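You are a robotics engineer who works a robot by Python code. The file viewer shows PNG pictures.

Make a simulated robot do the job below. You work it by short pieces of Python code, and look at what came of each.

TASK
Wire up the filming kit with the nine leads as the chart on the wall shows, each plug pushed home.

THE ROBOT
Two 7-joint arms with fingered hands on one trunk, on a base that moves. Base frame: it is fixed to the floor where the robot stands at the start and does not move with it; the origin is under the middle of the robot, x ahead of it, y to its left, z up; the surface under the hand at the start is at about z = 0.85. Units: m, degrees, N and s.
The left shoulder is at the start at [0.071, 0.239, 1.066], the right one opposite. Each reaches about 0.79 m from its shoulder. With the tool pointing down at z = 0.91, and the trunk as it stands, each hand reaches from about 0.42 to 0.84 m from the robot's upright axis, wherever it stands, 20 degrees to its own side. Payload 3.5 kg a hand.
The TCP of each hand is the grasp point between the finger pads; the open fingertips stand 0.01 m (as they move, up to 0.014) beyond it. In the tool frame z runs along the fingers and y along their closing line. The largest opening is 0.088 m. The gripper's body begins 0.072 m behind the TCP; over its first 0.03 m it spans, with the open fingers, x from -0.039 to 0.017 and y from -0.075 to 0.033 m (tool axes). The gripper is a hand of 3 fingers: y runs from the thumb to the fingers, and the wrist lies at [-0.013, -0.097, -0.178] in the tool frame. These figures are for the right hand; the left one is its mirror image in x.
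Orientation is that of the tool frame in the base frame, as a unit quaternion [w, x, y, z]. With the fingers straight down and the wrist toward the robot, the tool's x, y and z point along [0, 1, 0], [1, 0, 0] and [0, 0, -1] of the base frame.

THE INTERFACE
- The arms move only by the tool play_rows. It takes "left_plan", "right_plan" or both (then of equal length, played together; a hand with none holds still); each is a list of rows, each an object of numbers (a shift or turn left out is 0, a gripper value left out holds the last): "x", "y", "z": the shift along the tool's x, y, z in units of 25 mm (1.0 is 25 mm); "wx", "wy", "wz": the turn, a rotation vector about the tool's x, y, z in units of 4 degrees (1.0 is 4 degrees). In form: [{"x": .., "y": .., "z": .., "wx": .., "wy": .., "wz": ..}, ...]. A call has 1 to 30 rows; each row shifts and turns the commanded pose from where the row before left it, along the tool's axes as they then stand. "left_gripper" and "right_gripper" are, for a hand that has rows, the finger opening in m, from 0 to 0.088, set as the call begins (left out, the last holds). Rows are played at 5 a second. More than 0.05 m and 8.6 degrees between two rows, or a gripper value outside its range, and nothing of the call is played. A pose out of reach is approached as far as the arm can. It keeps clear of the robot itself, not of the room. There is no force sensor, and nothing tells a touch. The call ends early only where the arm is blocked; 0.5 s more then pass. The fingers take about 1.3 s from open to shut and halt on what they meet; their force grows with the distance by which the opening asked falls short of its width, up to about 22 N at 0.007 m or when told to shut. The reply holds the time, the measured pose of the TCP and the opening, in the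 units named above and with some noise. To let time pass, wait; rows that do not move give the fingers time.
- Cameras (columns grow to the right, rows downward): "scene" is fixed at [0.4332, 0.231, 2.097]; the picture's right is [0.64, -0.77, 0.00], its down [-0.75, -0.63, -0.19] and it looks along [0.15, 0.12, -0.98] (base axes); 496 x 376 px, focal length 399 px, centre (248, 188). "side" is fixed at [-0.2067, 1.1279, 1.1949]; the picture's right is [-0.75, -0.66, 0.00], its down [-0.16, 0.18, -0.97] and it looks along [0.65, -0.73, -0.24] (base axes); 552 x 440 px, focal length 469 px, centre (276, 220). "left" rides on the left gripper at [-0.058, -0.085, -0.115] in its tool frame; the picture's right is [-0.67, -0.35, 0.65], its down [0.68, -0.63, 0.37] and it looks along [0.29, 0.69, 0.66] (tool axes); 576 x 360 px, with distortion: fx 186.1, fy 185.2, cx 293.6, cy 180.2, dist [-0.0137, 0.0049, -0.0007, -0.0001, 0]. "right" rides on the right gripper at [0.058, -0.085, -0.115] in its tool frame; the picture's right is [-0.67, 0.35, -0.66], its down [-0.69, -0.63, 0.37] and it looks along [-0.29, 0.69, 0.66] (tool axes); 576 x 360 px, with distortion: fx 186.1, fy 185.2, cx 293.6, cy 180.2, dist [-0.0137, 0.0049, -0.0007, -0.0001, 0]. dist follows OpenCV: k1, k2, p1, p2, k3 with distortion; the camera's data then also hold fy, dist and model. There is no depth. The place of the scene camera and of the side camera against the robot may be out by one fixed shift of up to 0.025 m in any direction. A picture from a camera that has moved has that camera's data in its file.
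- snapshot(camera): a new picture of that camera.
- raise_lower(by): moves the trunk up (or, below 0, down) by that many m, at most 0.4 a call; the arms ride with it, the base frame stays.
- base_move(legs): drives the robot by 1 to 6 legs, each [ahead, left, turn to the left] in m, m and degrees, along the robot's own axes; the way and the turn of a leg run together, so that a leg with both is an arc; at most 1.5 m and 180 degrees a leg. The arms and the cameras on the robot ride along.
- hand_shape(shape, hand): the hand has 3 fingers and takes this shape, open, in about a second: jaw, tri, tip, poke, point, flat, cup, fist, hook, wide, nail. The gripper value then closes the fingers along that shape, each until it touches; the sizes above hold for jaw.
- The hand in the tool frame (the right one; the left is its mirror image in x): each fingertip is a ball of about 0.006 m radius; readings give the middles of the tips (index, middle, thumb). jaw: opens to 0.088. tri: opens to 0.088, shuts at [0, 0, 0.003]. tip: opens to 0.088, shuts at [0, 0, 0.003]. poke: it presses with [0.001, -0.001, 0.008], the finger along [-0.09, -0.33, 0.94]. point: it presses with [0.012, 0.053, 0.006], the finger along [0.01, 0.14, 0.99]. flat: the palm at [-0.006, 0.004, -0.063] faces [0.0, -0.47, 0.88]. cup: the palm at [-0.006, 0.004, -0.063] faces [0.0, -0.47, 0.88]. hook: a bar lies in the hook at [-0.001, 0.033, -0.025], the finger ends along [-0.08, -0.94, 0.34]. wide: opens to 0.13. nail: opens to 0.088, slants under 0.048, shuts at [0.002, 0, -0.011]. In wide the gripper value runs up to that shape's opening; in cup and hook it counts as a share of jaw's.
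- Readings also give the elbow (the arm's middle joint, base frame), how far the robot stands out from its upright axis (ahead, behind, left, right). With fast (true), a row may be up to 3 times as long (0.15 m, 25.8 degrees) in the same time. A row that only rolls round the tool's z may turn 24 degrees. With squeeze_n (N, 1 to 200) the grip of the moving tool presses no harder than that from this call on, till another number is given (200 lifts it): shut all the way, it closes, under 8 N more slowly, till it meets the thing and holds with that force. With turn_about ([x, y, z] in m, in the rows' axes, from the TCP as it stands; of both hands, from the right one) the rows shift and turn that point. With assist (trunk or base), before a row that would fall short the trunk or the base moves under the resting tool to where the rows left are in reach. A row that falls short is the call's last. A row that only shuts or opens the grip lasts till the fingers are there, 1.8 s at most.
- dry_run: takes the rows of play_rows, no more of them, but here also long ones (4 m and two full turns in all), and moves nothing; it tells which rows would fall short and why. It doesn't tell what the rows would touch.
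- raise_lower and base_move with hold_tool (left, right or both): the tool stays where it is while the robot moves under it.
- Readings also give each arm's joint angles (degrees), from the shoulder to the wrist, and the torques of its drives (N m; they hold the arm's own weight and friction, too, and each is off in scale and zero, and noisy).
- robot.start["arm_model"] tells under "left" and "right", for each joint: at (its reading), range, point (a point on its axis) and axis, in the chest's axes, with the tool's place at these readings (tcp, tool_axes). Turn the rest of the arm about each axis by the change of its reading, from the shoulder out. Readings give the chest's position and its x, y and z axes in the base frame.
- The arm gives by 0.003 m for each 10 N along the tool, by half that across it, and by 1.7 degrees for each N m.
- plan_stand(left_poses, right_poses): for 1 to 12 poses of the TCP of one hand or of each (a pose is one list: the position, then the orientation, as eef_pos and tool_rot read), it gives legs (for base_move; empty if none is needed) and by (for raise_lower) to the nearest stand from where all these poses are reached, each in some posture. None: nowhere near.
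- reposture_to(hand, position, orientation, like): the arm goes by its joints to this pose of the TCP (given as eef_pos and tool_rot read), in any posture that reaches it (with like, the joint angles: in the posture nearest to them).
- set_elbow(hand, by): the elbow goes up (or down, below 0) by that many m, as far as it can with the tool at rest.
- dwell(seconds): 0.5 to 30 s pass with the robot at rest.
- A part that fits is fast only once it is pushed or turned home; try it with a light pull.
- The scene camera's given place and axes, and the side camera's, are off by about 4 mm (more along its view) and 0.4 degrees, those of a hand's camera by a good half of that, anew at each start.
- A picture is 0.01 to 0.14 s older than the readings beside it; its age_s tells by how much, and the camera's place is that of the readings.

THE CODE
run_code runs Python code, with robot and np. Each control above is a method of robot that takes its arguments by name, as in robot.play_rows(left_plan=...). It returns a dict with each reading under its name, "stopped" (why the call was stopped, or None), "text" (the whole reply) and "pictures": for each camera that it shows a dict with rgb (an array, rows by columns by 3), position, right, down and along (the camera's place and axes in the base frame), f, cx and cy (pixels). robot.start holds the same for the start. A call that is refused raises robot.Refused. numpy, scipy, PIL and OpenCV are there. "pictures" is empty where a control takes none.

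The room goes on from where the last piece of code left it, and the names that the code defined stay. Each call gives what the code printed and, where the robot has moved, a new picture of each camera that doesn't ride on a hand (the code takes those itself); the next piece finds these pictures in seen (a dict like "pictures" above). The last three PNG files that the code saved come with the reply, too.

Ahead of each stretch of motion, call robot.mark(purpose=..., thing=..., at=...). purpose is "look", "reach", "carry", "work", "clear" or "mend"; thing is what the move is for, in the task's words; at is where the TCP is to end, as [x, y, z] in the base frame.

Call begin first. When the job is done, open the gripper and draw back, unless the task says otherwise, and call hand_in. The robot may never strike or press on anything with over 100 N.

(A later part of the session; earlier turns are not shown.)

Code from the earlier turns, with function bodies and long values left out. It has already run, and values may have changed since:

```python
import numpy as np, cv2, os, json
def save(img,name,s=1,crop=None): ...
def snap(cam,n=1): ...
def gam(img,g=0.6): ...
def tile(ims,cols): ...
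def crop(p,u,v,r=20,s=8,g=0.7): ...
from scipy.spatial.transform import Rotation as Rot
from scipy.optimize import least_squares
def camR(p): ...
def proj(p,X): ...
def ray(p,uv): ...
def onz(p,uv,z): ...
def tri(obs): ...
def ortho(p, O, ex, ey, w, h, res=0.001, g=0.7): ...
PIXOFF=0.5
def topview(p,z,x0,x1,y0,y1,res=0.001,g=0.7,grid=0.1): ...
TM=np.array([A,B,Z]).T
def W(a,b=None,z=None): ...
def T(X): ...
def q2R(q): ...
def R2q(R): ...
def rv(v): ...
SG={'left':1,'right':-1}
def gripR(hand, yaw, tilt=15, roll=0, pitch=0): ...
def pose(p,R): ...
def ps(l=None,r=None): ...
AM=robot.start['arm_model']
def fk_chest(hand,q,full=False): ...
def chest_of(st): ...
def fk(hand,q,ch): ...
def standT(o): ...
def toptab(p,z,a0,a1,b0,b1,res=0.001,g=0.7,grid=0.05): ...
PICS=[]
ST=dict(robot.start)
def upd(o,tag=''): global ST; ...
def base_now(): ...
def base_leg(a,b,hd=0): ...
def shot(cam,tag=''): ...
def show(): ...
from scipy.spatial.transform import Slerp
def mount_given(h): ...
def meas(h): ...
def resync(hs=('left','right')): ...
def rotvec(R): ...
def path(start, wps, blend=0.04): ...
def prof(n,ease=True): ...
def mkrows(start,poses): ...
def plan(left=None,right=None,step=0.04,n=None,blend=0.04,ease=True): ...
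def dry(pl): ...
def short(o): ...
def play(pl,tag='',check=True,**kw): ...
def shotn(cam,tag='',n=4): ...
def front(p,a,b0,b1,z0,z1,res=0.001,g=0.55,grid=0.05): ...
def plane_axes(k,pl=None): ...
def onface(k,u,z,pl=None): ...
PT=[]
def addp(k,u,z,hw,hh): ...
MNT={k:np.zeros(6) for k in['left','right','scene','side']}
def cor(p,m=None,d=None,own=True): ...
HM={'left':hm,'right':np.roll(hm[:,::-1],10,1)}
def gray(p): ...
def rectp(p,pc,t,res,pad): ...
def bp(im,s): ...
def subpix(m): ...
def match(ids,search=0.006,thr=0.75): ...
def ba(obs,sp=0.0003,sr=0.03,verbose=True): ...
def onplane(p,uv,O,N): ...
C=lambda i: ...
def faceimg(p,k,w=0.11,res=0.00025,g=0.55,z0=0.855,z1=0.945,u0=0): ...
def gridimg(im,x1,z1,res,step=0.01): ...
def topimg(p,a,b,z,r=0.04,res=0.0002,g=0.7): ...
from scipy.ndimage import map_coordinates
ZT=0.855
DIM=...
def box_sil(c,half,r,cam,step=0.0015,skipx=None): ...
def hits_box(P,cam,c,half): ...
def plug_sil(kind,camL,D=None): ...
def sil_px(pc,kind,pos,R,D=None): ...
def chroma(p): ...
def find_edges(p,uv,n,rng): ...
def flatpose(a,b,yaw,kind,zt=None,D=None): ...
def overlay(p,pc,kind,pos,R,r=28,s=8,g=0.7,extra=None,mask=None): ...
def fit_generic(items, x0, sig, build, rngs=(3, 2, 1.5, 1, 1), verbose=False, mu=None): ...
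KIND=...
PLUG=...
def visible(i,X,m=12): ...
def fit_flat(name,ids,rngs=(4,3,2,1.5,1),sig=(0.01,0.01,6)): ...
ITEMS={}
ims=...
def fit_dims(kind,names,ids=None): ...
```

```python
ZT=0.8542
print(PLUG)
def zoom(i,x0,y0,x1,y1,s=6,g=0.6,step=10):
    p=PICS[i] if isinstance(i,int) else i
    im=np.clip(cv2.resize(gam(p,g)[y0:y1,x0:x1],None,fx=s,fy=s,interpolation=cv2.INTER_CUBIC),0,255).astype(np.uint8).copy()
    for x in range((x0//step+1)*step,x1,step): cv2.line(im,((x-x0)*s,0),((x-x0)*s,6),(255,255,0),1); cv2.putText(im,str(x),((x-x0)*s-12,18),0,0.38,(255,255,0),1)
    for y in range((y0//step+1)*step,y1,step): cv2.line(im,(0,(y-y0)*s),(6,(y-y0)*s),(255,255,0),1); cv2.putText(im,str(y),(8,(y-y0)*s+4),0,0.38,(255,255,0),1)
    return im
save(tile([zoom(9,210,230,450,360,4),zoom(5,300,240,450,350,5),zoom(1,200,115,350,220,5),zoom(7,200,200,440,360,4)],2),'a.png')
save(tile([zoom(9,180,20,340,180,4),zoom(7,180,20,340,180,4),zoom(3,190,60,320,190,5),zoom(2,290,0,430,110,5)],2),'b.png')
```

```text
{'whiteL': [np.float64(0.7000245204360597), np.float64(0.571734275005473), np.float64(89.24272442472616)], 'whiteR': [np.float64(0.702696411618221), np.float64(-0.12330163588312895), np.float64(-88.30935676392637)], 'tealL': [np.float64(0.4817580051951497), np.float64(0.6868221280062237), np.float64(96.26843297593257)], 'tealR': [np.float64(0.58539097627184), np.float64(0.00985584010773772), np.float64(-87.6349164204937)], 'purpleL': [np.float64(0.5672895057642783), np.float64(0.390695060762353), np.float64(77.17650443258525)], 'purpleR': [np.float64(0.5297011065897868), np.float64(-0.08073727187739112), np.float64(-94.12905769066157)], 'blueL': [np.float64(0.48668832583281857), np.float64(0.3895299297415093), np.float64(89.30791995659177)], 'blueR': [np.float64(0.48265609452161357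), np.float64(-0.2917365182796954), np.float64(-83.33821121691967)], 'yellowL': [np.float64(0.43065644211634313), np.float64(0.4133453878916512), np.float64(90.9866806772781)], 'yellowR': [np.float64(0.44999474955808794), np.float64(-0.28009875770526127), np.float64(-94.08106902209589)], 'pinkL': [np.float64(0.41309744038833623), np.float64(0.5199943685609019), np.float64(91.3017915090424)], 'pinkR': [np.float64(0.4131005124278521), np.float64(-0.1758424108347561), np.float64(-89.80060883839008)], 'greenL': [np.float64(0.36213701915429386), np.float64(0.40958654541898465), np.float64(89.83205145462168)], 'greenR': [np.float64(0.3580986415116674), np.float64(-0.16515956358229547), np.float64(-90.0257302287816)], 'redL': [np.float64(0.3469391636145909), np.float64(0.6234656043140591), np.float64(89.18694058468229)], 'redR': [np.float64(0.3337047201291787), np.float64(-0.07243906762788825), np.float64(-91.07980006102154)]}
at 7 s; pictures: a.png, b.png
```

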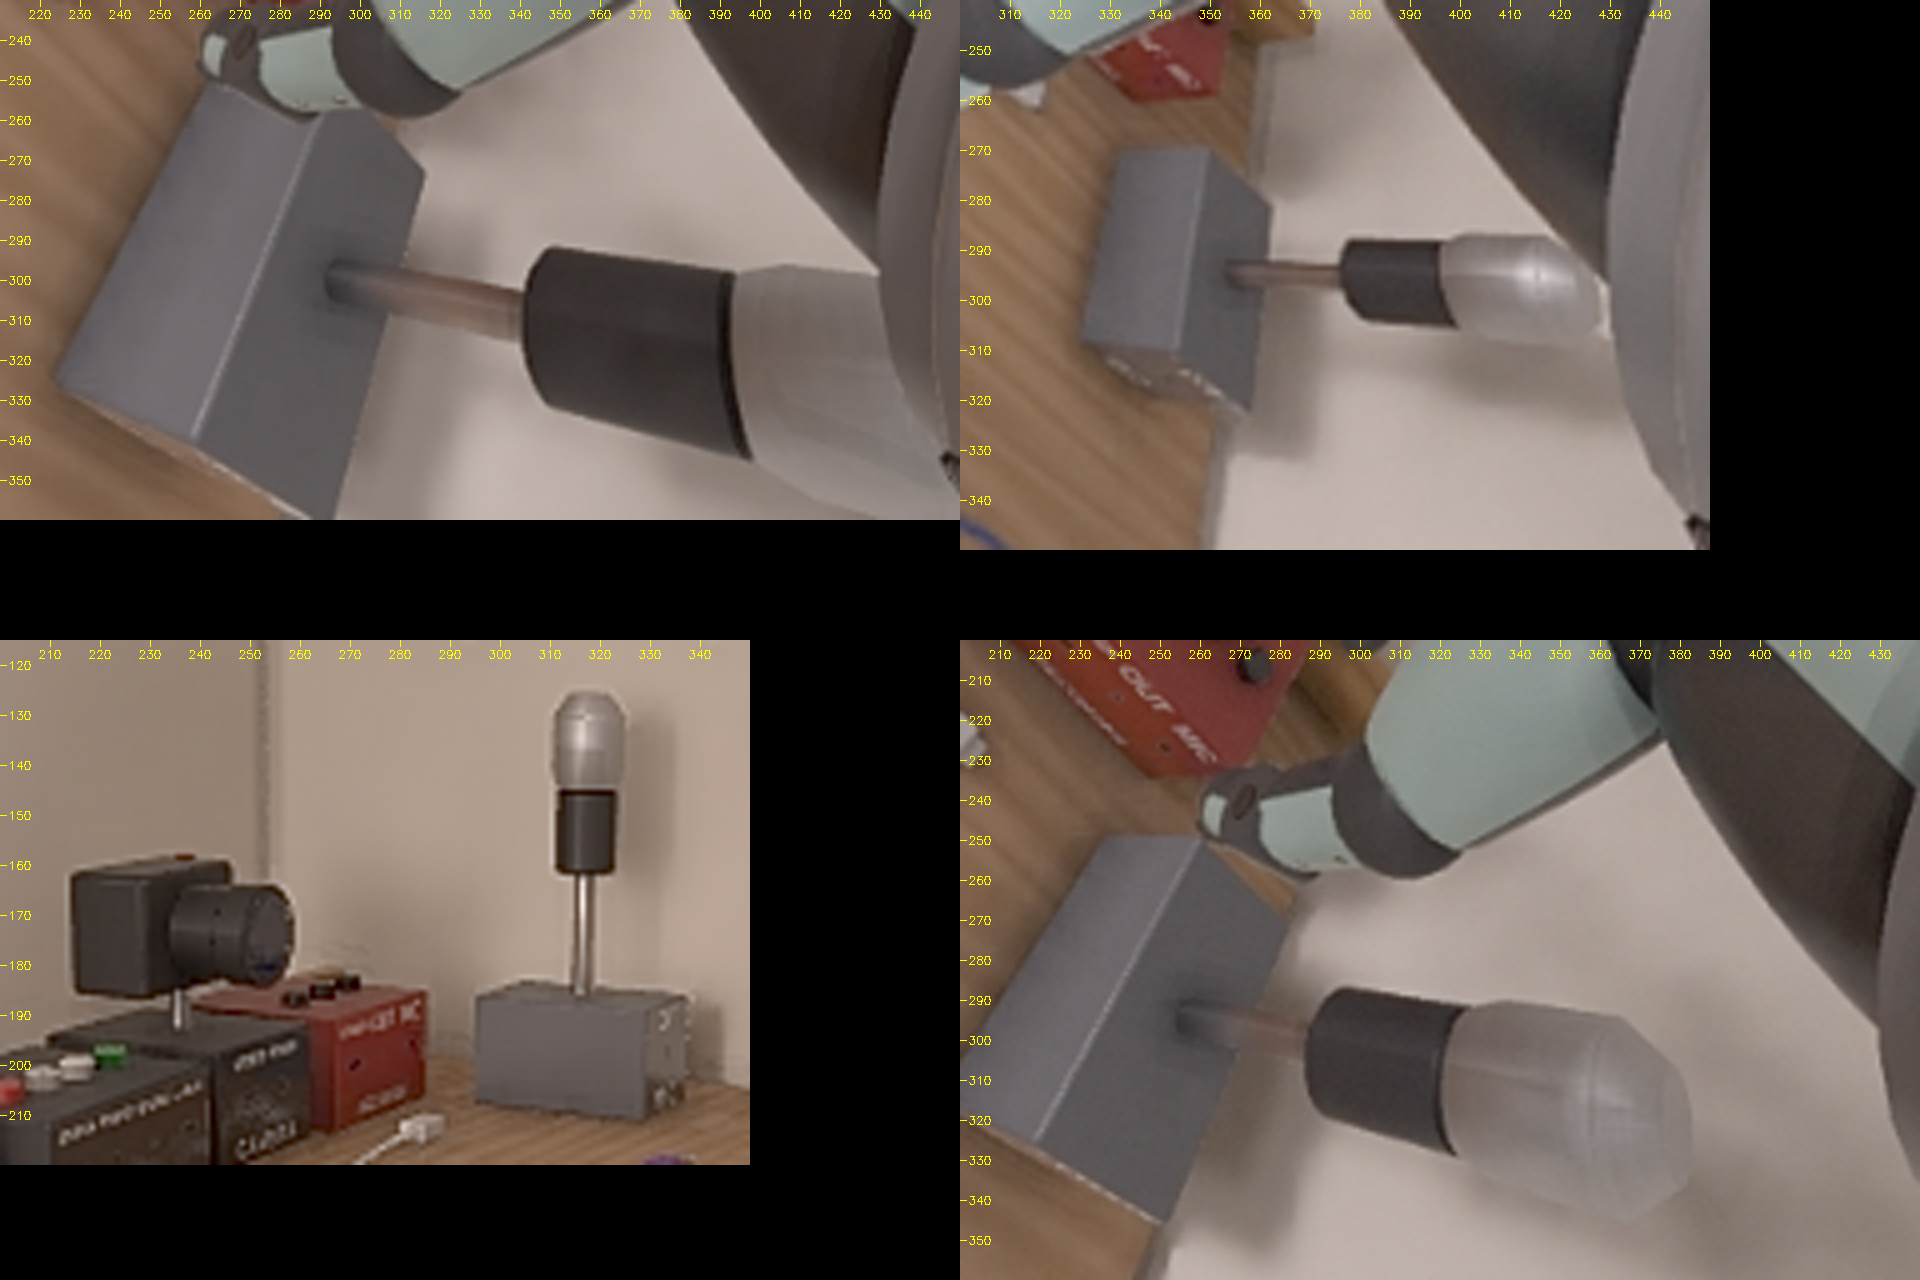

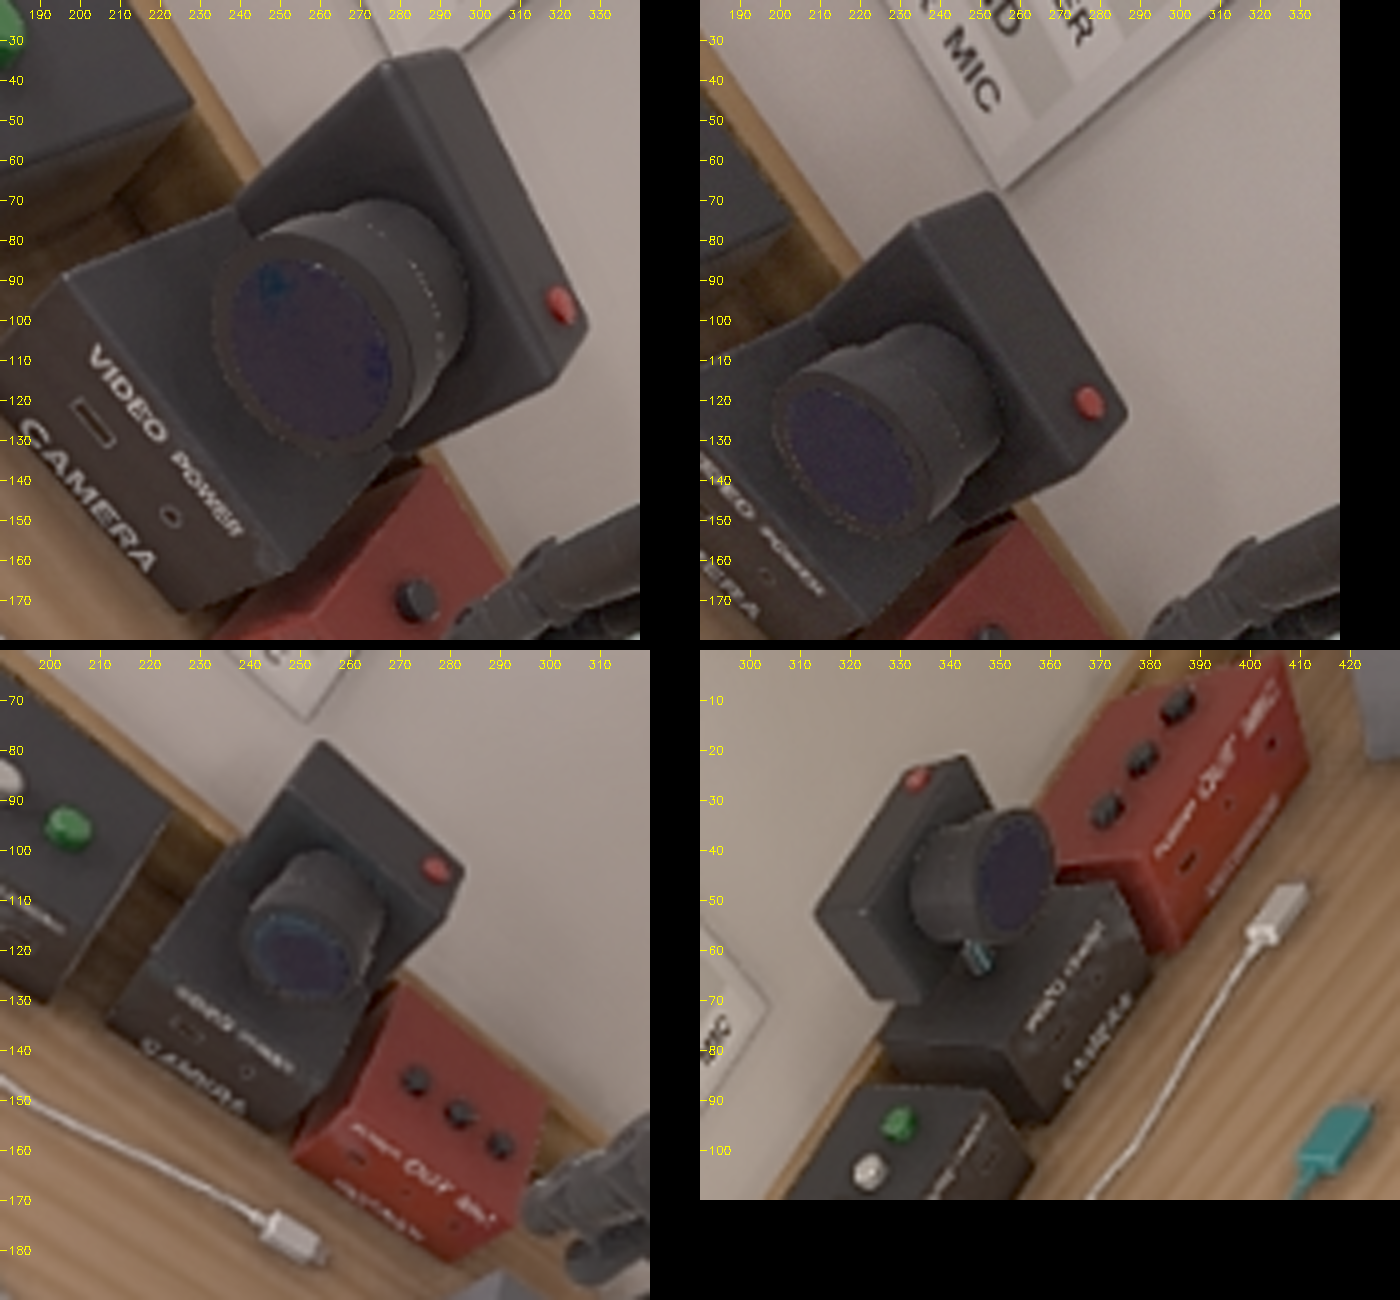

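```python
def tr(*o):
    X,e=tri([(C(i),np.array(uv,float)) for i,uv in o]); return T(X),np.abs(np.array(e)).max()
print('mic stem foot',tr((9,(295,300)),(5,(355.5,294.3)),(1,(316.3,185.5)),(7,(256.5,295))))
print('mic top',tr((1,(318,125)),(5,(428,300))))
print('mic FL top',tr((9,(258.3,339.5)),(5,(343.4,309.5)),(1,(329,187.5)),(7,(218.7,325))))
print('mic FL bot',tr((9,(223.7,326)),(5,(324.3,308)),(1,(328.3,211))))
print('mic FR top',tr((5,(358,322.5)),(7,(251.3,345.5)),(1,(338,186))))
print('mic BR top',tr((9,(316.3,273.5)),(5,(362.5,281.5)),(7,(284,271))))
print('mic BL top',tr((5,(349.7,269.3)),(7,(261,249.5)),(1,(295,186))))
print('lens',tr((9,(258,108.5)),(7,(218,132.5)),(3,(250,120.5)),(2,(353,44)),(1,(253.8,174))))
print('cam top FL',tr((9,(277,36)),(7,(234,75.5)),(3,(248.5,87)),(2,(322.5,52.5))))
print('cam top FR',tr((9,(318,116)),(7,(275,137.5)),(3,(279.5,111))))
save(tile([zoom(1,0,110,130,310,4),zoom(4,205,60,345,180,5),zoom(8,120,40,340,200,4),zoom(5,130,0,290,150,5)],2),'a.png')
save(tile([zoom(0,100,30,250,130,6),zoom(0,380,160,470,240,8),zoom(5,330,225,385,265,12),zoom(1,230,170,300,200,12)],2),'b.png')
```

```text
mic stem foot (array([ 0.6576, -0.2483,  0.9285]), np.float64(1.0))
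mic top (array([ 0.6573, -0.2517,  1.1197]), np.float64(0.6))
mic FL top (array([ 0.5989, -0.2059,  0.9312]), np.float64(1.0))
mic FL bot (array([ 0.5995, -0.2127,  0.8562]), np.float64(0.5))
mic FR top (array([ 0.5983, -0.2843,  0.925 ]), np.float64(0.6))
mic BR top (array([ 0.7236, -0.2996,  0.9155]), np.float64(0.7))
mic BL top (array([ 0.7173, -0.2132,  0.9256]), np.float64(0.2))
lens (array([ 0.7563, -0.0177,  0.9875]), np.float64(1.8))
cam top FL (array([0.8139, 0.0287, 1.018 ]), np.float64(0.5))
cam top FR (array([ 0.8204, -0.0674,  1.0159]), np.float64(1.9))
at 7 s; pictures: a.png, b.png
```

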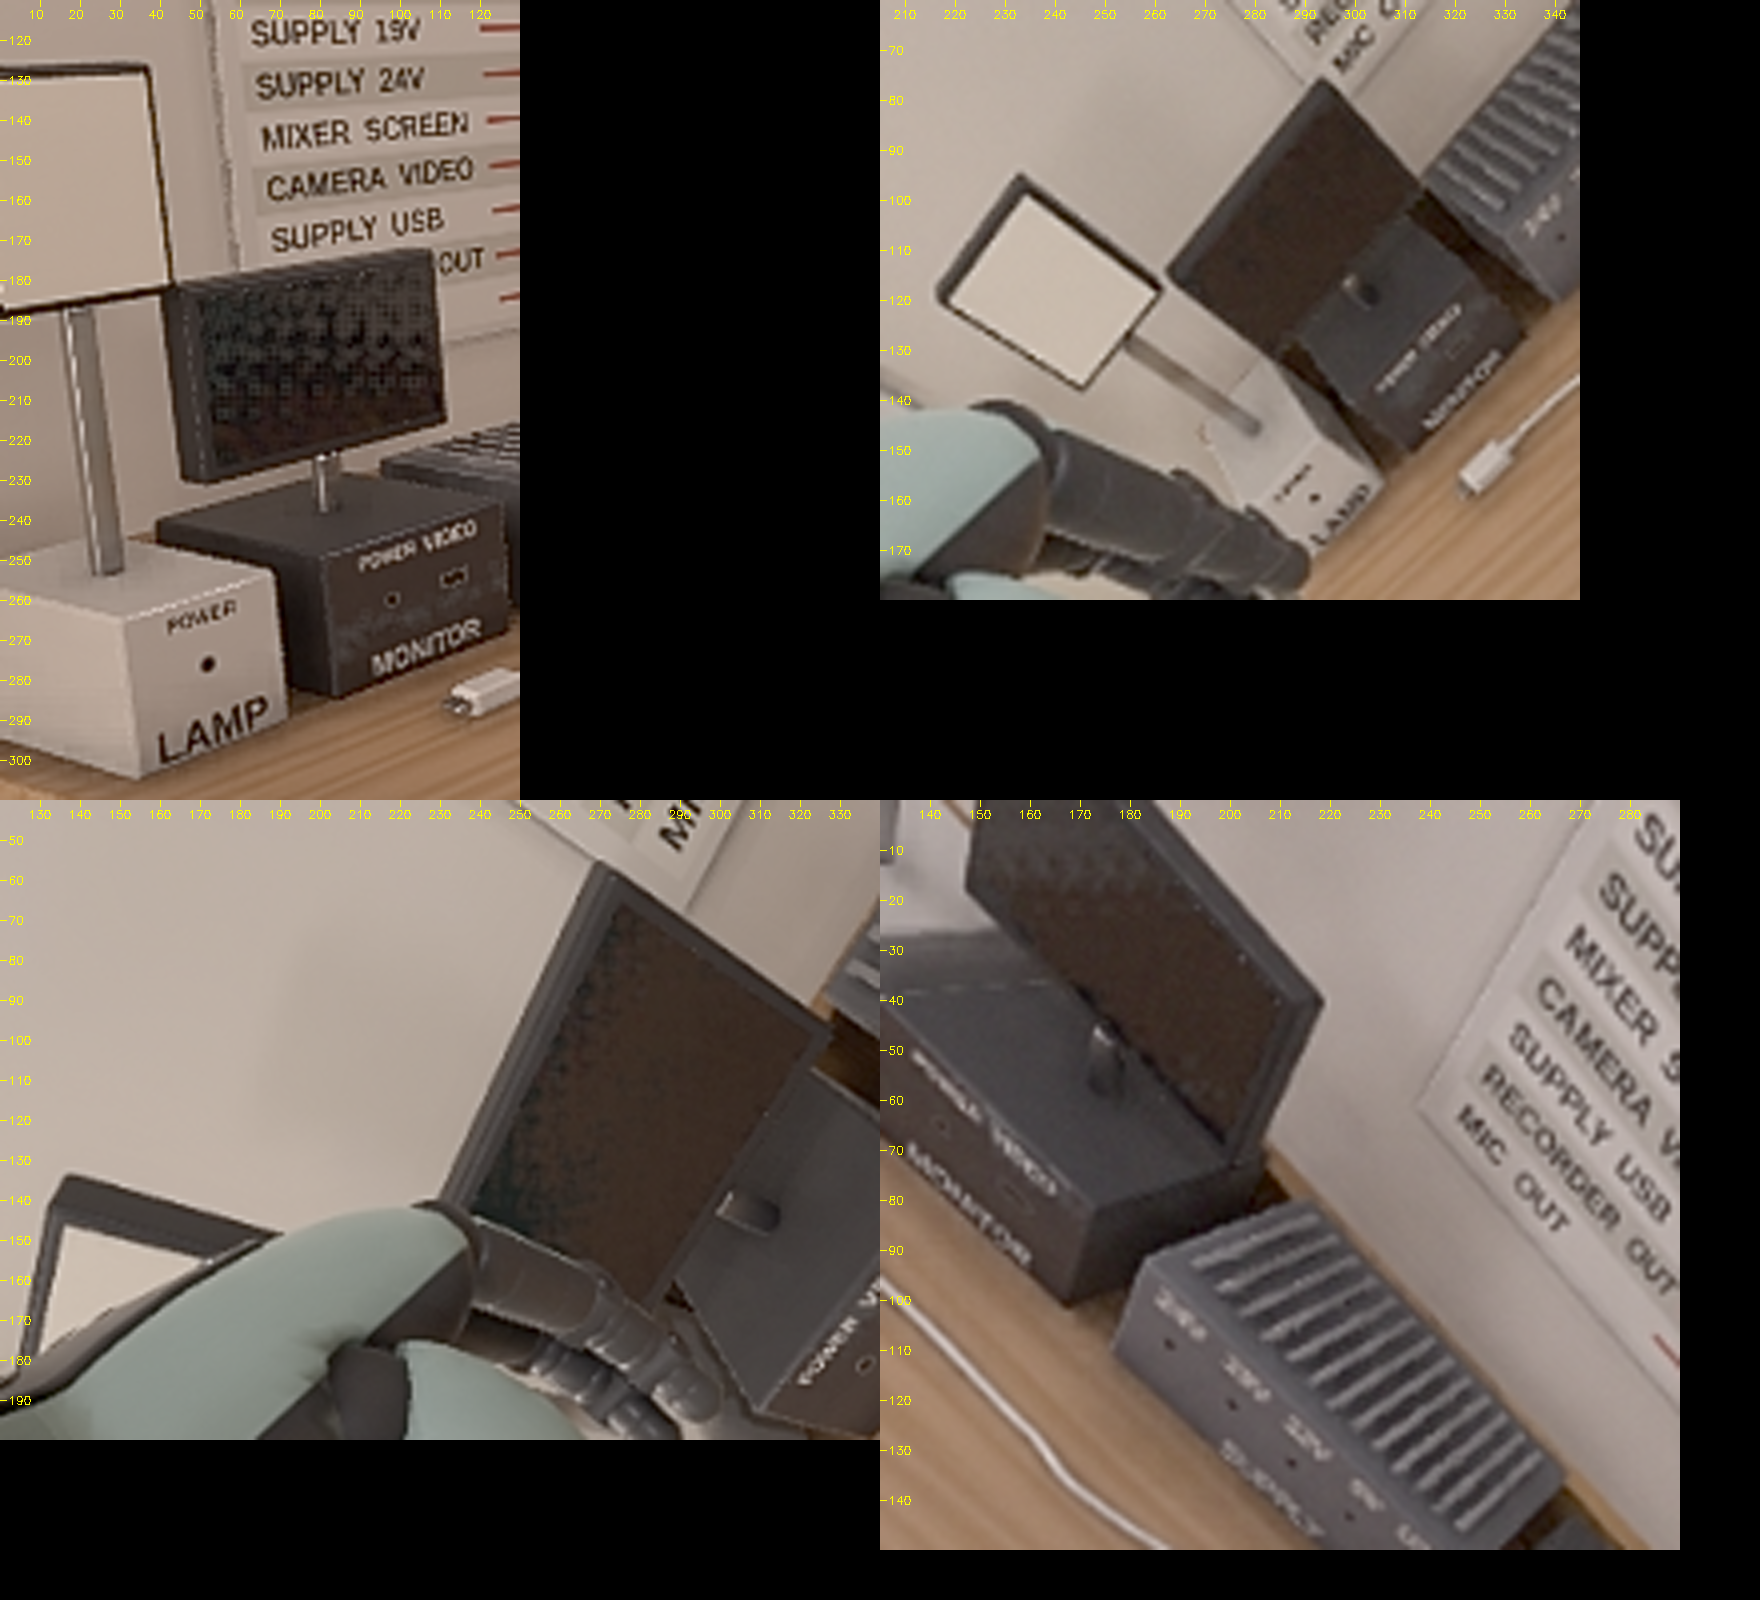

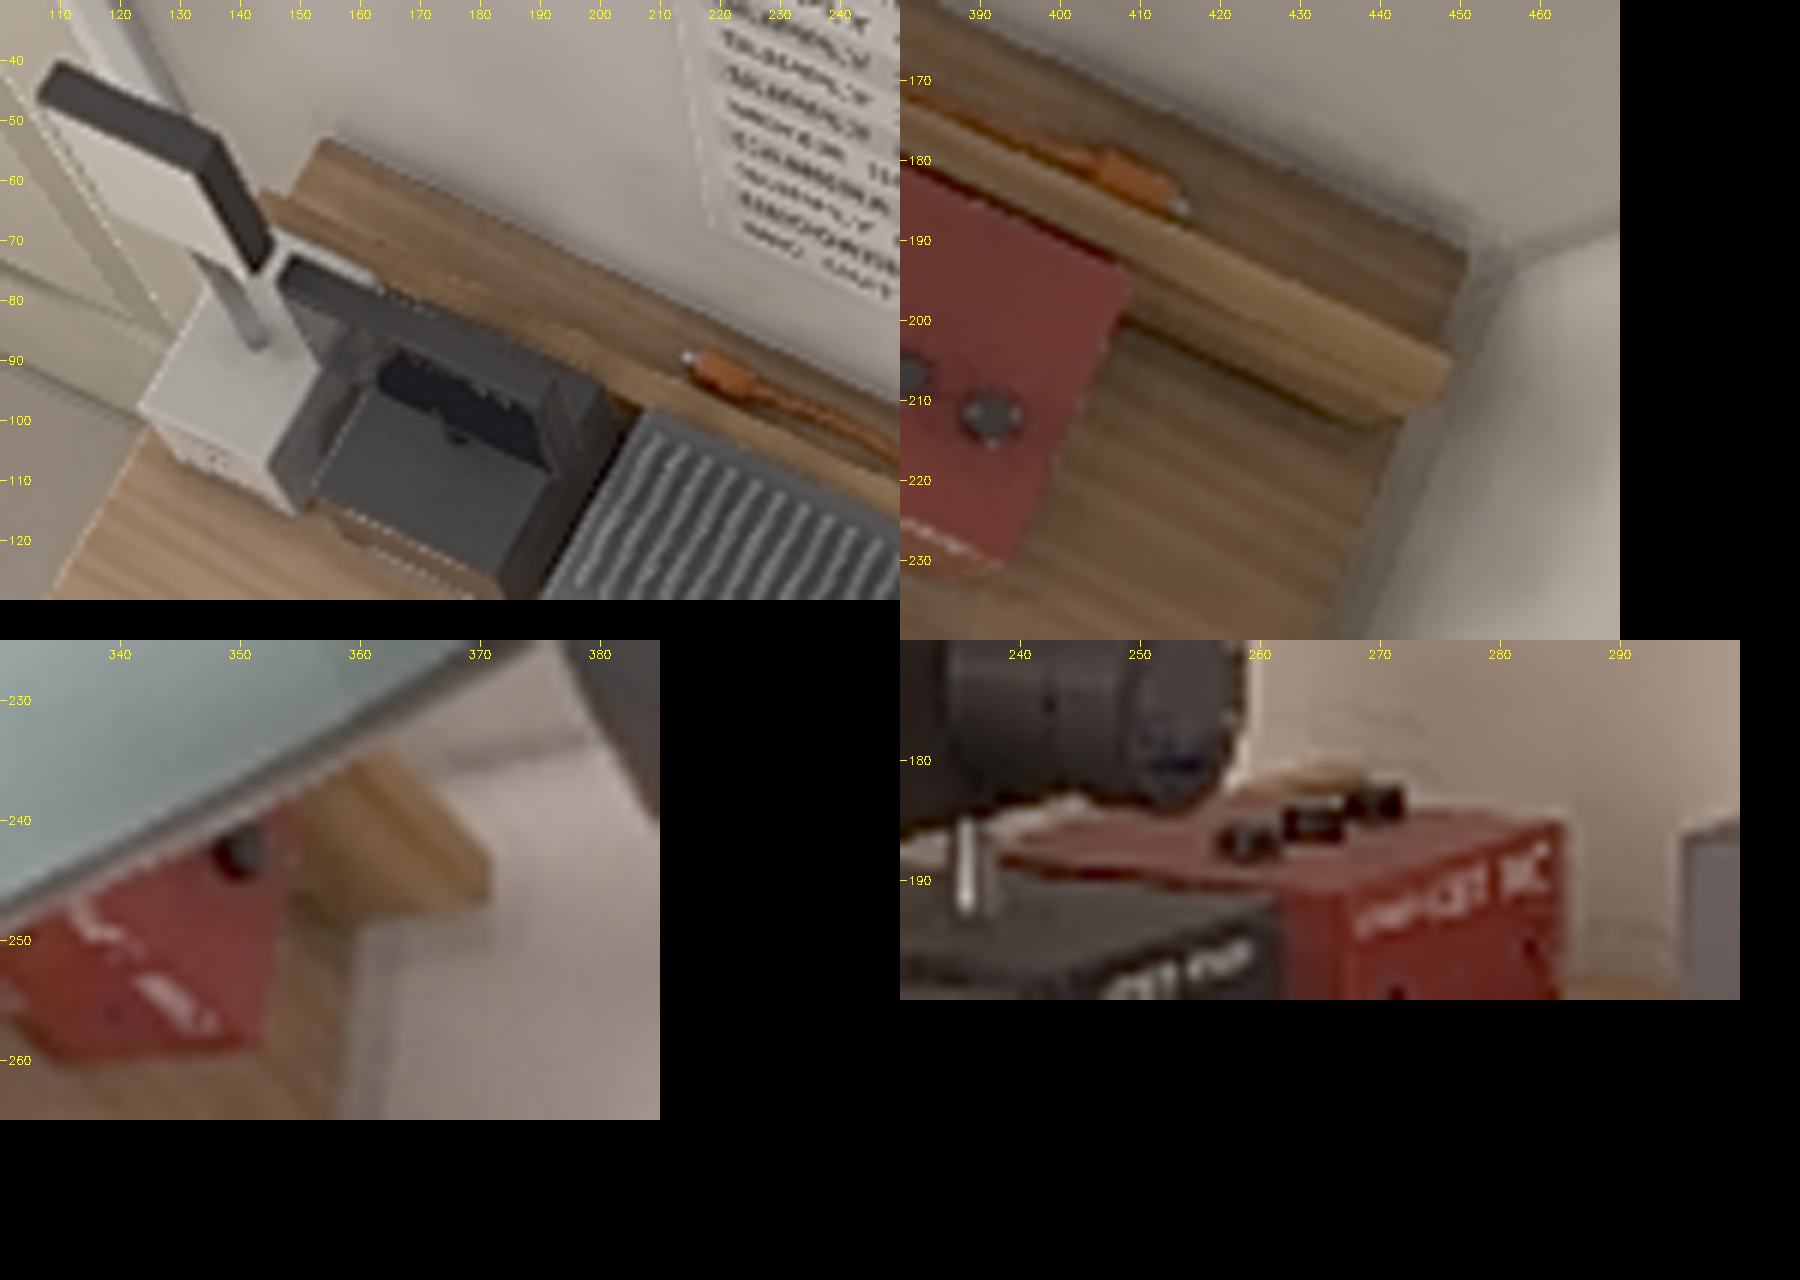

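```python
PICS[10]['rgb']=shotn('scene','w2',8)['rgb']; del PICS[11:]; PICS[10].pop('g',None); PICS[10].pop('ch',None)
def centre(nm): 
    k=KIND[nm[:-1]]; p,R=flatpose(*PLUG[nm],k); return p-R[:,0]*DIM[k]['L']/2
good=['whiteL','whiteR','tealL','tealR','purpleL','purpleR','blueL','yellowL','pinkL','pinkR','greenL','greenR','redL','redR']
chart_obs=[o for o in match([0,1,2,3,5],0.004) if o[0]==0]
for it in range(3):
    Xs=[];us=[]
    for nm in good:
        i=0 if nm in('whiteR','tealL') else 10
        k=KIND[nm[:-1]]
        x,sd,med,n=fit_generic([(PICS[i],C(i),nm,None)],PLUG[nm],(0.01,0.01,0.5),lambda x,key:(k,*flatpose(*x,k),None),(3,2,1.5,1,1))
        Xs.append(flatpose(*PLUG[nm],k)[0]); us.append(proj(C(i),flatpose(*x,k)[0])[0])
    for o in chart_obs: t=PT[o[1]]; Xs.append(onface(t['k'],t['u'],t['z'])); us.append(o[2])
    Xs.append(W(0.6576,-0.249,1.098)); us.append(np.array([1245.5/3,797/3]))
    f=lambda m:np.r_[(proj(cor(PICS[0],m),np.array(Xs))-np.array(us)).ravel()/0.3,m[:3]/0.015,m[3:]/0.5]
    s=least_squares(f,MNT['scene'],loss='soft_l1',x_scale=[0.01]*3+[0.5]*3); MNT['scene']=s.x
    print(s.x,np.round(np.linalg.norm(f(s.x)[:-6].reshape(-1,2),axis=1)*0.3,2))
PLUG['orangeL']=[0.94,0.465,90]; PLUG['orangeR']=[0.93,-0.236,-90]; PLUG['blueR']=[0.484,-0.307,-90]; PLUG['yellowR']=[0.441,-0.28,-90]
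ims=[]
for nm in['orangeL','orangeR','blueR','yellowR']:
    k=KIND[nm[:-1]]; x,sd,med,n=fit_generic([(PICS[0],C(0),nm,None)],PLUG[nm],(0.01,0.01,3),lambda x,key:(k,*flatpose(*x,k),None),(3,2,1.5,1,1)); PLUG[nm]=list(x); print(nm,x)
    ims.append(overlay(PICS[0],C(0),k,*flatpose(*x,k),r=14,s=12,g=0.5))
save(tile(ims,4),'a.png')
print('rail end front top',tr((0,(447,209.5)),(5,(368,247.5))),'back top',tr((0,(449,205)),(5,(371,244.5))),'front bottom',tr((0,(437.5,213.5)),(5,(359.5,249))))
print('table BR',T(onz(C(0),(451,192),ZT)),'BL',T(onz(C(0),(154,53),ZT)),'FL',T(onz(C(0),(157/3,681/3),ZT)))
print('mon top R',tr((1,(107.5,172.5)),(4,(294,76)),(8,(272,57)),(5,(216,41))),'top L',tr((1,(46,182)),(4,(263.5,115))))
print('lamp top R',tr((1,(37,126.5)),(4,(234,97.5))),'bot R',tr((1,(43.5,182)),(4,(261,119))))
save(toptab(C(10),ZT,0.84,1.0,-0.4,0.8,0.0007,0.6,0.02),'b.png')
```

```text
[ 0.0026  0.0064 -0.0075  0.265  -0.0208 -0.0461] [3.2  1.52 1.06 0.9  1.86 0.63 1.6  1.25 2.72 0.59 1.55 0.64 2.33 0.47 1.25 2.07 1.24 1.41 0.93 0.84 0.95]
[-0.001   0.0076 -0.0008  0.2293  0.2282 -0.1396] [1.67 1.47 1.92 0.83 0.92 0.87 0.83 0.55 1.15 0.95 0.23 0.93 0.54 0.67 2.95 3.07 2.91 2.59 1.86 1.59 0.52]
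[-0.003   0.005   0.0013  0.0789  0.3372 -0.1232] [1.25 1.34 1.41 0.74 0.74 0.84 0.63 0.42 0.87 0.91 0.19 0.97 0.41 0.8  3.42 3.43 3.39 2.9  2.19 1.93 0.29]
orangeL [ 0.9368  0.4637 90.3945]
orangeR [  0.9339  -0.2401 -91.9411]
blueR [  0.4852  -0.3102 -90.8575]
yellowR [  0.4424  -0.2799 -88.6242]
rail end front top (array([ 0.8966, -0.3541,  0.8881]), np.float64(0.6)) back top (array([ 0.906 , -0.3489,  0.9038]), np.float64(0.9)) front bottom (array([ 0.8841, -0.343 ,  0.8572]), np.float64(0.0))
table BR [ 0.9684 -0.3579  0.8542] BL [0.971  0.7168 0.8542] FL [0.3146 0.7132 0.8542]
mon top R (array([0.8194, 0.4643, 1.0445]), np.float64(0.7)) top L (array([0.8199, 0.6036, 1.0436]), np.float64(0.1))
lamp top R (array([0.8124, 0.6142, 1.1408]), np.float64(0.1)) bot R (array([0.8096, 0.616 , 1.0463]), np.float64(0.2))
at 7 s; pictures: a.png, b.png
```

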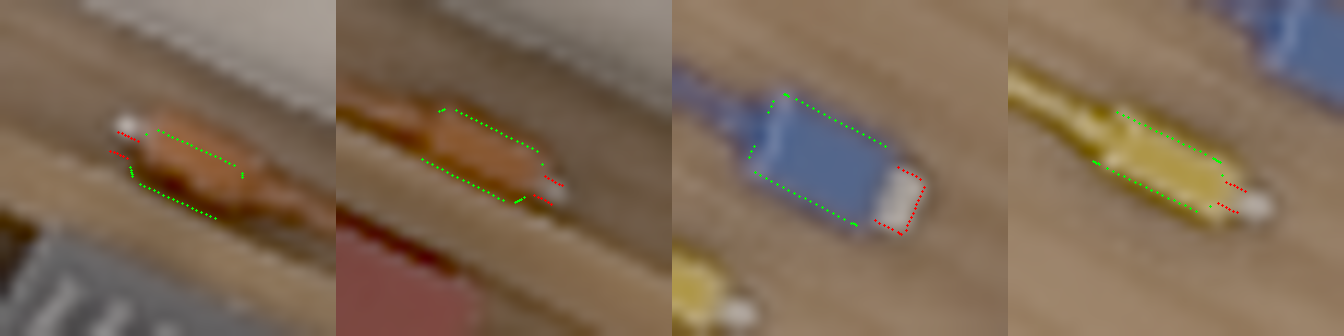

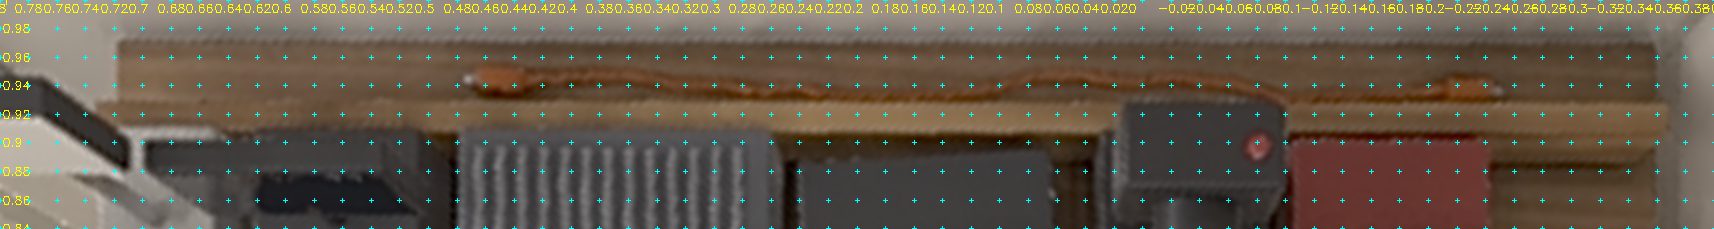

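```python
from scipy.linalg import expm
def _rod(ax,t):
    K=np.array([[0,-ax[2],ax[1]],[ax[2],0,-ax[0]],[-ax[1],ax[0],0]]); return np.eye(3)+np.sin(t)*K+(1-np.cos(t))*K@K
_AM={}
for h in['left','right']:
    m=AM[h]; M=np.array(m['tool_axes']).T; u,s,vt=np.linalg.svd(M)
    _AM[h]=(np.array(m['point']),np.array(m['axis'])/np.linalg.norm(m['axis'],axis=1)[:,None],np.array(m['at']),np.array(m['tcp']),u@vt,np.array(m['range']))
def fk(h,q,ch):
    pt,axs,at,tcp,M,_=_AM[h]; R=ch[1]; t=ch[0]; P=np.zeros((7,3));AX=np.zeros((7,3)); dq=np.radians(np.asarray(q)-at)
    for i in range(7):
        p=R@pt[i]+t; ax=R@axs[i]; P[i]=p;AX[i]=ax; Ri=_rod(ax,dq[i]); R=Ri@R; t=Ri@(t-p)+p
    return R@tcp+t,R@M,P,AX
def jac(p,P,AX): return np.vstack([np.cross(AX,p-P).T,AX.T*0.25])
def rlog(R):
    v=np.array([R[2,1]-R[1,2],R[0,2]-R[2,0],R[1,0]-R[0,1]])/2; s=np.linalg.norm(v); c=(np.trace(R)-1)/2
    return v if s<1e-9 else v/s*np.arctan2(s,c)
def ik(h,q,ch,p,R,it=12,wt=None,lim=3):
    q=np.array(q,float); rg=_AM[h][5]; w=np.ones(7) if wt is None else np.array(wt,float)
    for k in range(it):
        x,S,P,AX=fk(h,q,ch); e=np.r_[p-x,rlog(R@S.T)*0.25]
        if np.abs(e).max()<1e-4: break
        J=jac(x,P,AX); ww=w.copy()
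        for _ in range(3):
            dq=np.degrees(ww*(J.T@np.linalg.solve((J*ww)@J.T+1e-5*np.eye(6),e))); dq*=min(1,15/np.abs(dq).max())
            bad=((q+dq<rg[:,0]+lim)&(dq<0))|((q+dq>rg[:,1]-lim)&(dq>0))
            if not(bad&(ww>1e-5)).any(): break
            ww[bad]=1e-6
        q=np.clip(q+dq,rg[:,0],rg[:,1])
    x,S,P,AX=fk(h,q,ch); return q,np.linalg.norm(p-x)+np.linalg.norm(rlog(R@S.T))*0.1
def track(h,q,ch,poses,start=None,wt=None):
    Q=[];E=[]
    for p,R in poses:
        q,e=ik(h,q,ch,p,R,wt=wt); Q.append(q);E.append(e)
    return np.array(Q),np.array(E)
s0=PICS[4]['st']; s1=PICS[6]['st']; s2=PICS[8]['st']
for h in['left','right']:
    ch=chest_of(s0); x,R,_,_=fk(h,s0[h+'_joint angles'],ch); x1,R1,P1,_=fk(h,s1[h+'_joint angles'],ch)
    f,Ln=path((x,R),[(x1,R1)]); Q,E=track(h,s0[h+'_joint angles'],ch,[f(u*Ln) for u in np.linspace(0,1,40)])
    print(h,np.round(Q[-1],1),s1[h+'_joint angles'],T(fk(h,Q[-1],ch)[2][3]),T(P1[3]))
    c1=chest_of(s1);c2=chest_of(s2); x2,R2,P2,_=fk(h,s2[h+'_joint angles'],c2); q=s1[h+'_joint angles']
    for u in np.linspace(0,1,20):
        cc=(c1[0]*(1-u)+c2[0]*u,Slerp([0,1],Rot.from_matrix([c1[1],c2[1]]))(u).as_matrix()); q,e=ik(h,q,cc,x1*(1-u)+x2*u,R2)
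    print(h,np.round(q,1),s2[h+'_joint angles'],T(fk(h,q,c2)[2][3]),T(P2[3]),'shoulder',T(P2[1]),'wrist',T(P2[5]))
    print('fk vs reading',T(x2-s2[h+'_eef_pos']))
    mx=max(np.linalg.norm(fk(h,[0,60,0,q4,0,0,0],c2)[2][5]-fk(h,[0,60,0,q4,0,0,0],c2)[2][1]) for q4 in range(2,40)); print('max',mx,[round(np.linalg.norm(fk(h,[0,60,0,q4,0,0,0],c2)[2][5]-fk(h,[0,60,0,q4,0,0,0],c2)[2][1]),3) for q4 in(2,10,20,30,40,60,120,144)])
```

```text
left [-52.5 137.4  82.4  69.8 114.9 -82.1  39.6] [-51.2, 137.5, 80.3, 69.8, 115.6, -81.3, 39.3] [0.2996 0.5864 1.2032] [0.2989 0.5855 1.2055]
left [-39.8 128.6  83.9  79.7 115.9 -90.6  45.8] [-8.4, 134.6, 39.5, 80.8, 127.1, -74.4, 38.0] [0.3117 0.609  1.1024] [0.2931 0.5858 1.1503] shoulder [0.1697 0.3828 0.9631] wrist [0.5703 0.525  1.1956]
fk vs reading [-0.0028 -0.0005  0.0034]
max 0.5899181232917551 [np.float64(0.588), np.float64(0.59), np.float64(0.588), np.float64(0.582), np.float64(0.571), np.float64(0.537), np.float64(0.344), np.float64(0.237)]
right [ 135.1   68.3 -101.6   90.2 -118.2   87.3 -159.8] [135.3, 68.3, -101.9, 90.2, -118.0, 87.1, -159.7] [ 0.3547 -0.2501  1.2475] [ 0.3545 -0.2498  1.248 ]
right [ 148.1   75.1 -101.    99.  -121.6   95.2 -159.6] [143.1, 75.5, -94.1, 99.0, -125.5, 99.3, -161.6] [ 0.3728 -0.2709  1.1528] [ 0.3795 -0.2746  1.1408] shoulder [ 0.1972 -0.0873  0.9884] wrist [ 0.5698 -0.0656  1.1925]
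fk vs reading [-0.0035 -0.001   0.0033]
max 0.5898513160633163 [np.float64(0.588), np.float64(0.59), np.float64(0.588), np.float64(0.582), np.float64(0.571), np.float64(0.537), np.float64(0.344), np.float64(0.237)]
at 7 s; pictures: none, as the robot has not moved
```

```python
def chest_model(a,b,hd,s):
    bow=max(0,14.15-100.5*s); Rb=TM@rv([0,0,hd]); R=Rb@rv([0,bow,0])
    return W(a,b,0)+Rb@np.array([-0.026,0.004,0.7797+s])+R@np.array([0,0,0.297]),R
def trunk_s(st=None): return -0.15-(st or ST)['trunk travel left (down, up)'][0]
print(chest_model(*base_now(),trunk_s())[0],ST['chest position'])
def hand_spheres(h,w=0.03):
    g=w/2+0.006; m=-SG[h]
    S=[(0.005,g,0.003,0.0062),(-0.009,g,0.003,0.0062),(0,-g,0.003,0.0062),
       (0.006,g+0.005,-0.014,0.008),(-0.011,g+0.005,-0.014,0.008),(0.008,0.5*g+0.015,-0.034,0.009),(-0.013,0.5*g+0.015,-0.034,0.009),
       (0.008,0.022,-0.058,0.011),(-0.013,0.022,-0.058,0.011),(0,-g-0.007,-0.014,0.008),(0,-0.5*g-0.024,-0.034,0.010),(0.003,-0.036,-0.056,0.015),
       (-0.004,0.002,-0.075,0.020),(-0.006,-0.018,-0.088,0.022),(-0.013,-0.047,-0.112,0.038),(-0.013,-0.064,-0.134,0.040),
       (0.063,-0.095,-0.125,0.024),(0.035,-0.08,-0.125,0.014)]
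    S=np.array(S); S[:,0]*=m; return S
def spheres(h,q,ch,w=0.03):
    p,R,P,AX=fk(h,q,ch); S=hand_spheres(h,w); out=[np.c_[p+S[:,:3]@R.T,S[:,3]]]
    L=[(*P[5],0.05)]+[(*(P[5]+(P[4]-P[5])*t),0.048+0.004*t) for t in(0.25,0.5,0.75,1)]+[(*(P[4]+P[3])/2,0.058),(*P[3],0.076)]+[(*(P[3]+(P[2]-P[3])*t),0.056) for t in(0.33,0.66,1)]+[(*P[1],0.065)]
    return np.vstack(out+[np.array(L)])
SN=['idx','mid','thb','idx2','mid2','idx3','mid3','kn1','kn2','thb2','thb3','thb4','palm','palm2','flange','flange2','hcam','bracket','wrist','fa1','fa2','fa3','fa4','fa5','elbow','ua1','ua2','ua3','shoulder']
BOX={'table':([0.312,-0.357,0.82],[0.968,0.717,ZT]),'rwall':([-2,-1,0],[2,-0.367,3]),'bwall':([0.968,-1,0],[2,2,3]),'rail':([0.884,-0.355,ZT],[0.906,0.717,0.903]),
'lamp':([0.761,0.616,ZT],[0.882,0.695,0.926]),'lampp':([0.808,0.61,1.04],[0.835,0.70,1.145]),'mon':([0.761,0.481,ZT],[0.882,0.59,0.926]),'screen':([0.815,0.462,0.95],[0.84,0.606,1.047]),
'sup':([0.76,0.253,ZT],[0.882,0.455,0.93]),'mix':([0.741,0.062,ZT],[0.866,0.228,0.926]),'mixbtn':([0.77,0.085,ZT],[0.81,0.21,0.938]),'cam':([0.759,-0.073,ZT],[0.88,0.036,0.926]),'cambody':([0.813,-0.069,0.95],[0.865,0.031,1.02]),
'rec':([0.752,-0.22,ZT],[0.873,-0.088,0.926]),'recbtn':([0.78,-0.2,ZT],[0.81,-0.10,0.938]),'mic':([0.598,-0.29,ZT],[0.719,-0.209,0.926])}
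CAP={'micstem':([0.658,-0.249,0.92],[0.658,-0.249,1.0],0.006),'michead':([0.658,-0.249,1.015],[0.658,-0.249,1.098],0.023)}
_BL=np.array([v[0] for v in BOX.values()]);_BH=np.array([v[1] for v in BOX.values()]); ON=list(BOX)+list(CAP)+['lens']
def clear_mat(S):
    X=T(S[:,:3]); d=np.maximum(_BL[None]-X[:,None],X[:,None]-_BH[None]); D=[np.linalg.norm(np.maximum(d,0),axis=2)+np.minimum(d.max(2),0)]
    for a,b,r in CAP.values():
        a=np.array(a);b=np.array(b); t=np.clip((X-a)@(b-a)/((b-a)@(b-a)),0,1); D.append((np.linalg.norm(X-a-t[:,None]*(b-a),axis=1)-r)[:,None])
    rr=np.hypot(X[:,1]+0.018,X[:,2]-0.985)-0.029; da=np.maximum(0.756-X[:,0],X[:,0]-0.82); D.append((np.hypot(np.maximum(rr,0),np.maximum(da,0))+np.minimum(np.maximum(rr,da),0))[:,None])
    return np.hstack(D)-S[:,3:4]
def worst(S,rows=slice(None),skiptable=True):
    M=clear_mat(S)
    if skiptable: M[:5,0]=1; M[9,0]=1
    idx=np.arange(len(S))[rows]; i,j=np.unravel_index(M[rows].argmin(),M[rows].shape); return M[rows][i,j],SN[idx[i]],ON[j]
def drawS(p,S,s=3):
    im=cv2.resize(gam(p,0.7),None,fx=s,fy=s,interpolation=cv2.INTER_CUBIC).clip(0,255).astype(np.uint8); pc=cor(p,own=False)
    for x in S:
        uv=proj(pc,x[:3])[0]*s; r=x[3]/((x[:3]-pc['position'])@pc['along'])*pc['f']*s; cv2.circle(im,(int(uv[0]),int(uv[1])),int(r),(255,0,0),1)
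    return im
def now_spheres(h):
    ch=chest_of(ST); S=spheres(h,ST[h+'_joint angles'],ch,ST[h+'_width']); S[:,:3]+=np.array(ST[h+'_eef_pos'])-fk(h,ST[h+'_joint angles'],ch)[0]; return S
S=np.vstack([now_spheres(h) for h in['left','right']])
save(drawS(seen['side'] | {'cam':'side'},S[:29]),'a.png'); save(drawS(PICS[10],S),'b.png')
print(worst(S[29:]))
```

```text
[0.1003 0.1728 0.9747] [0.1002, 0.173, 0.9748]
(np.float64(0.017394706691298126), 'elbow', 'rwall')
at 7 s; pictures: a.png, b.png
```

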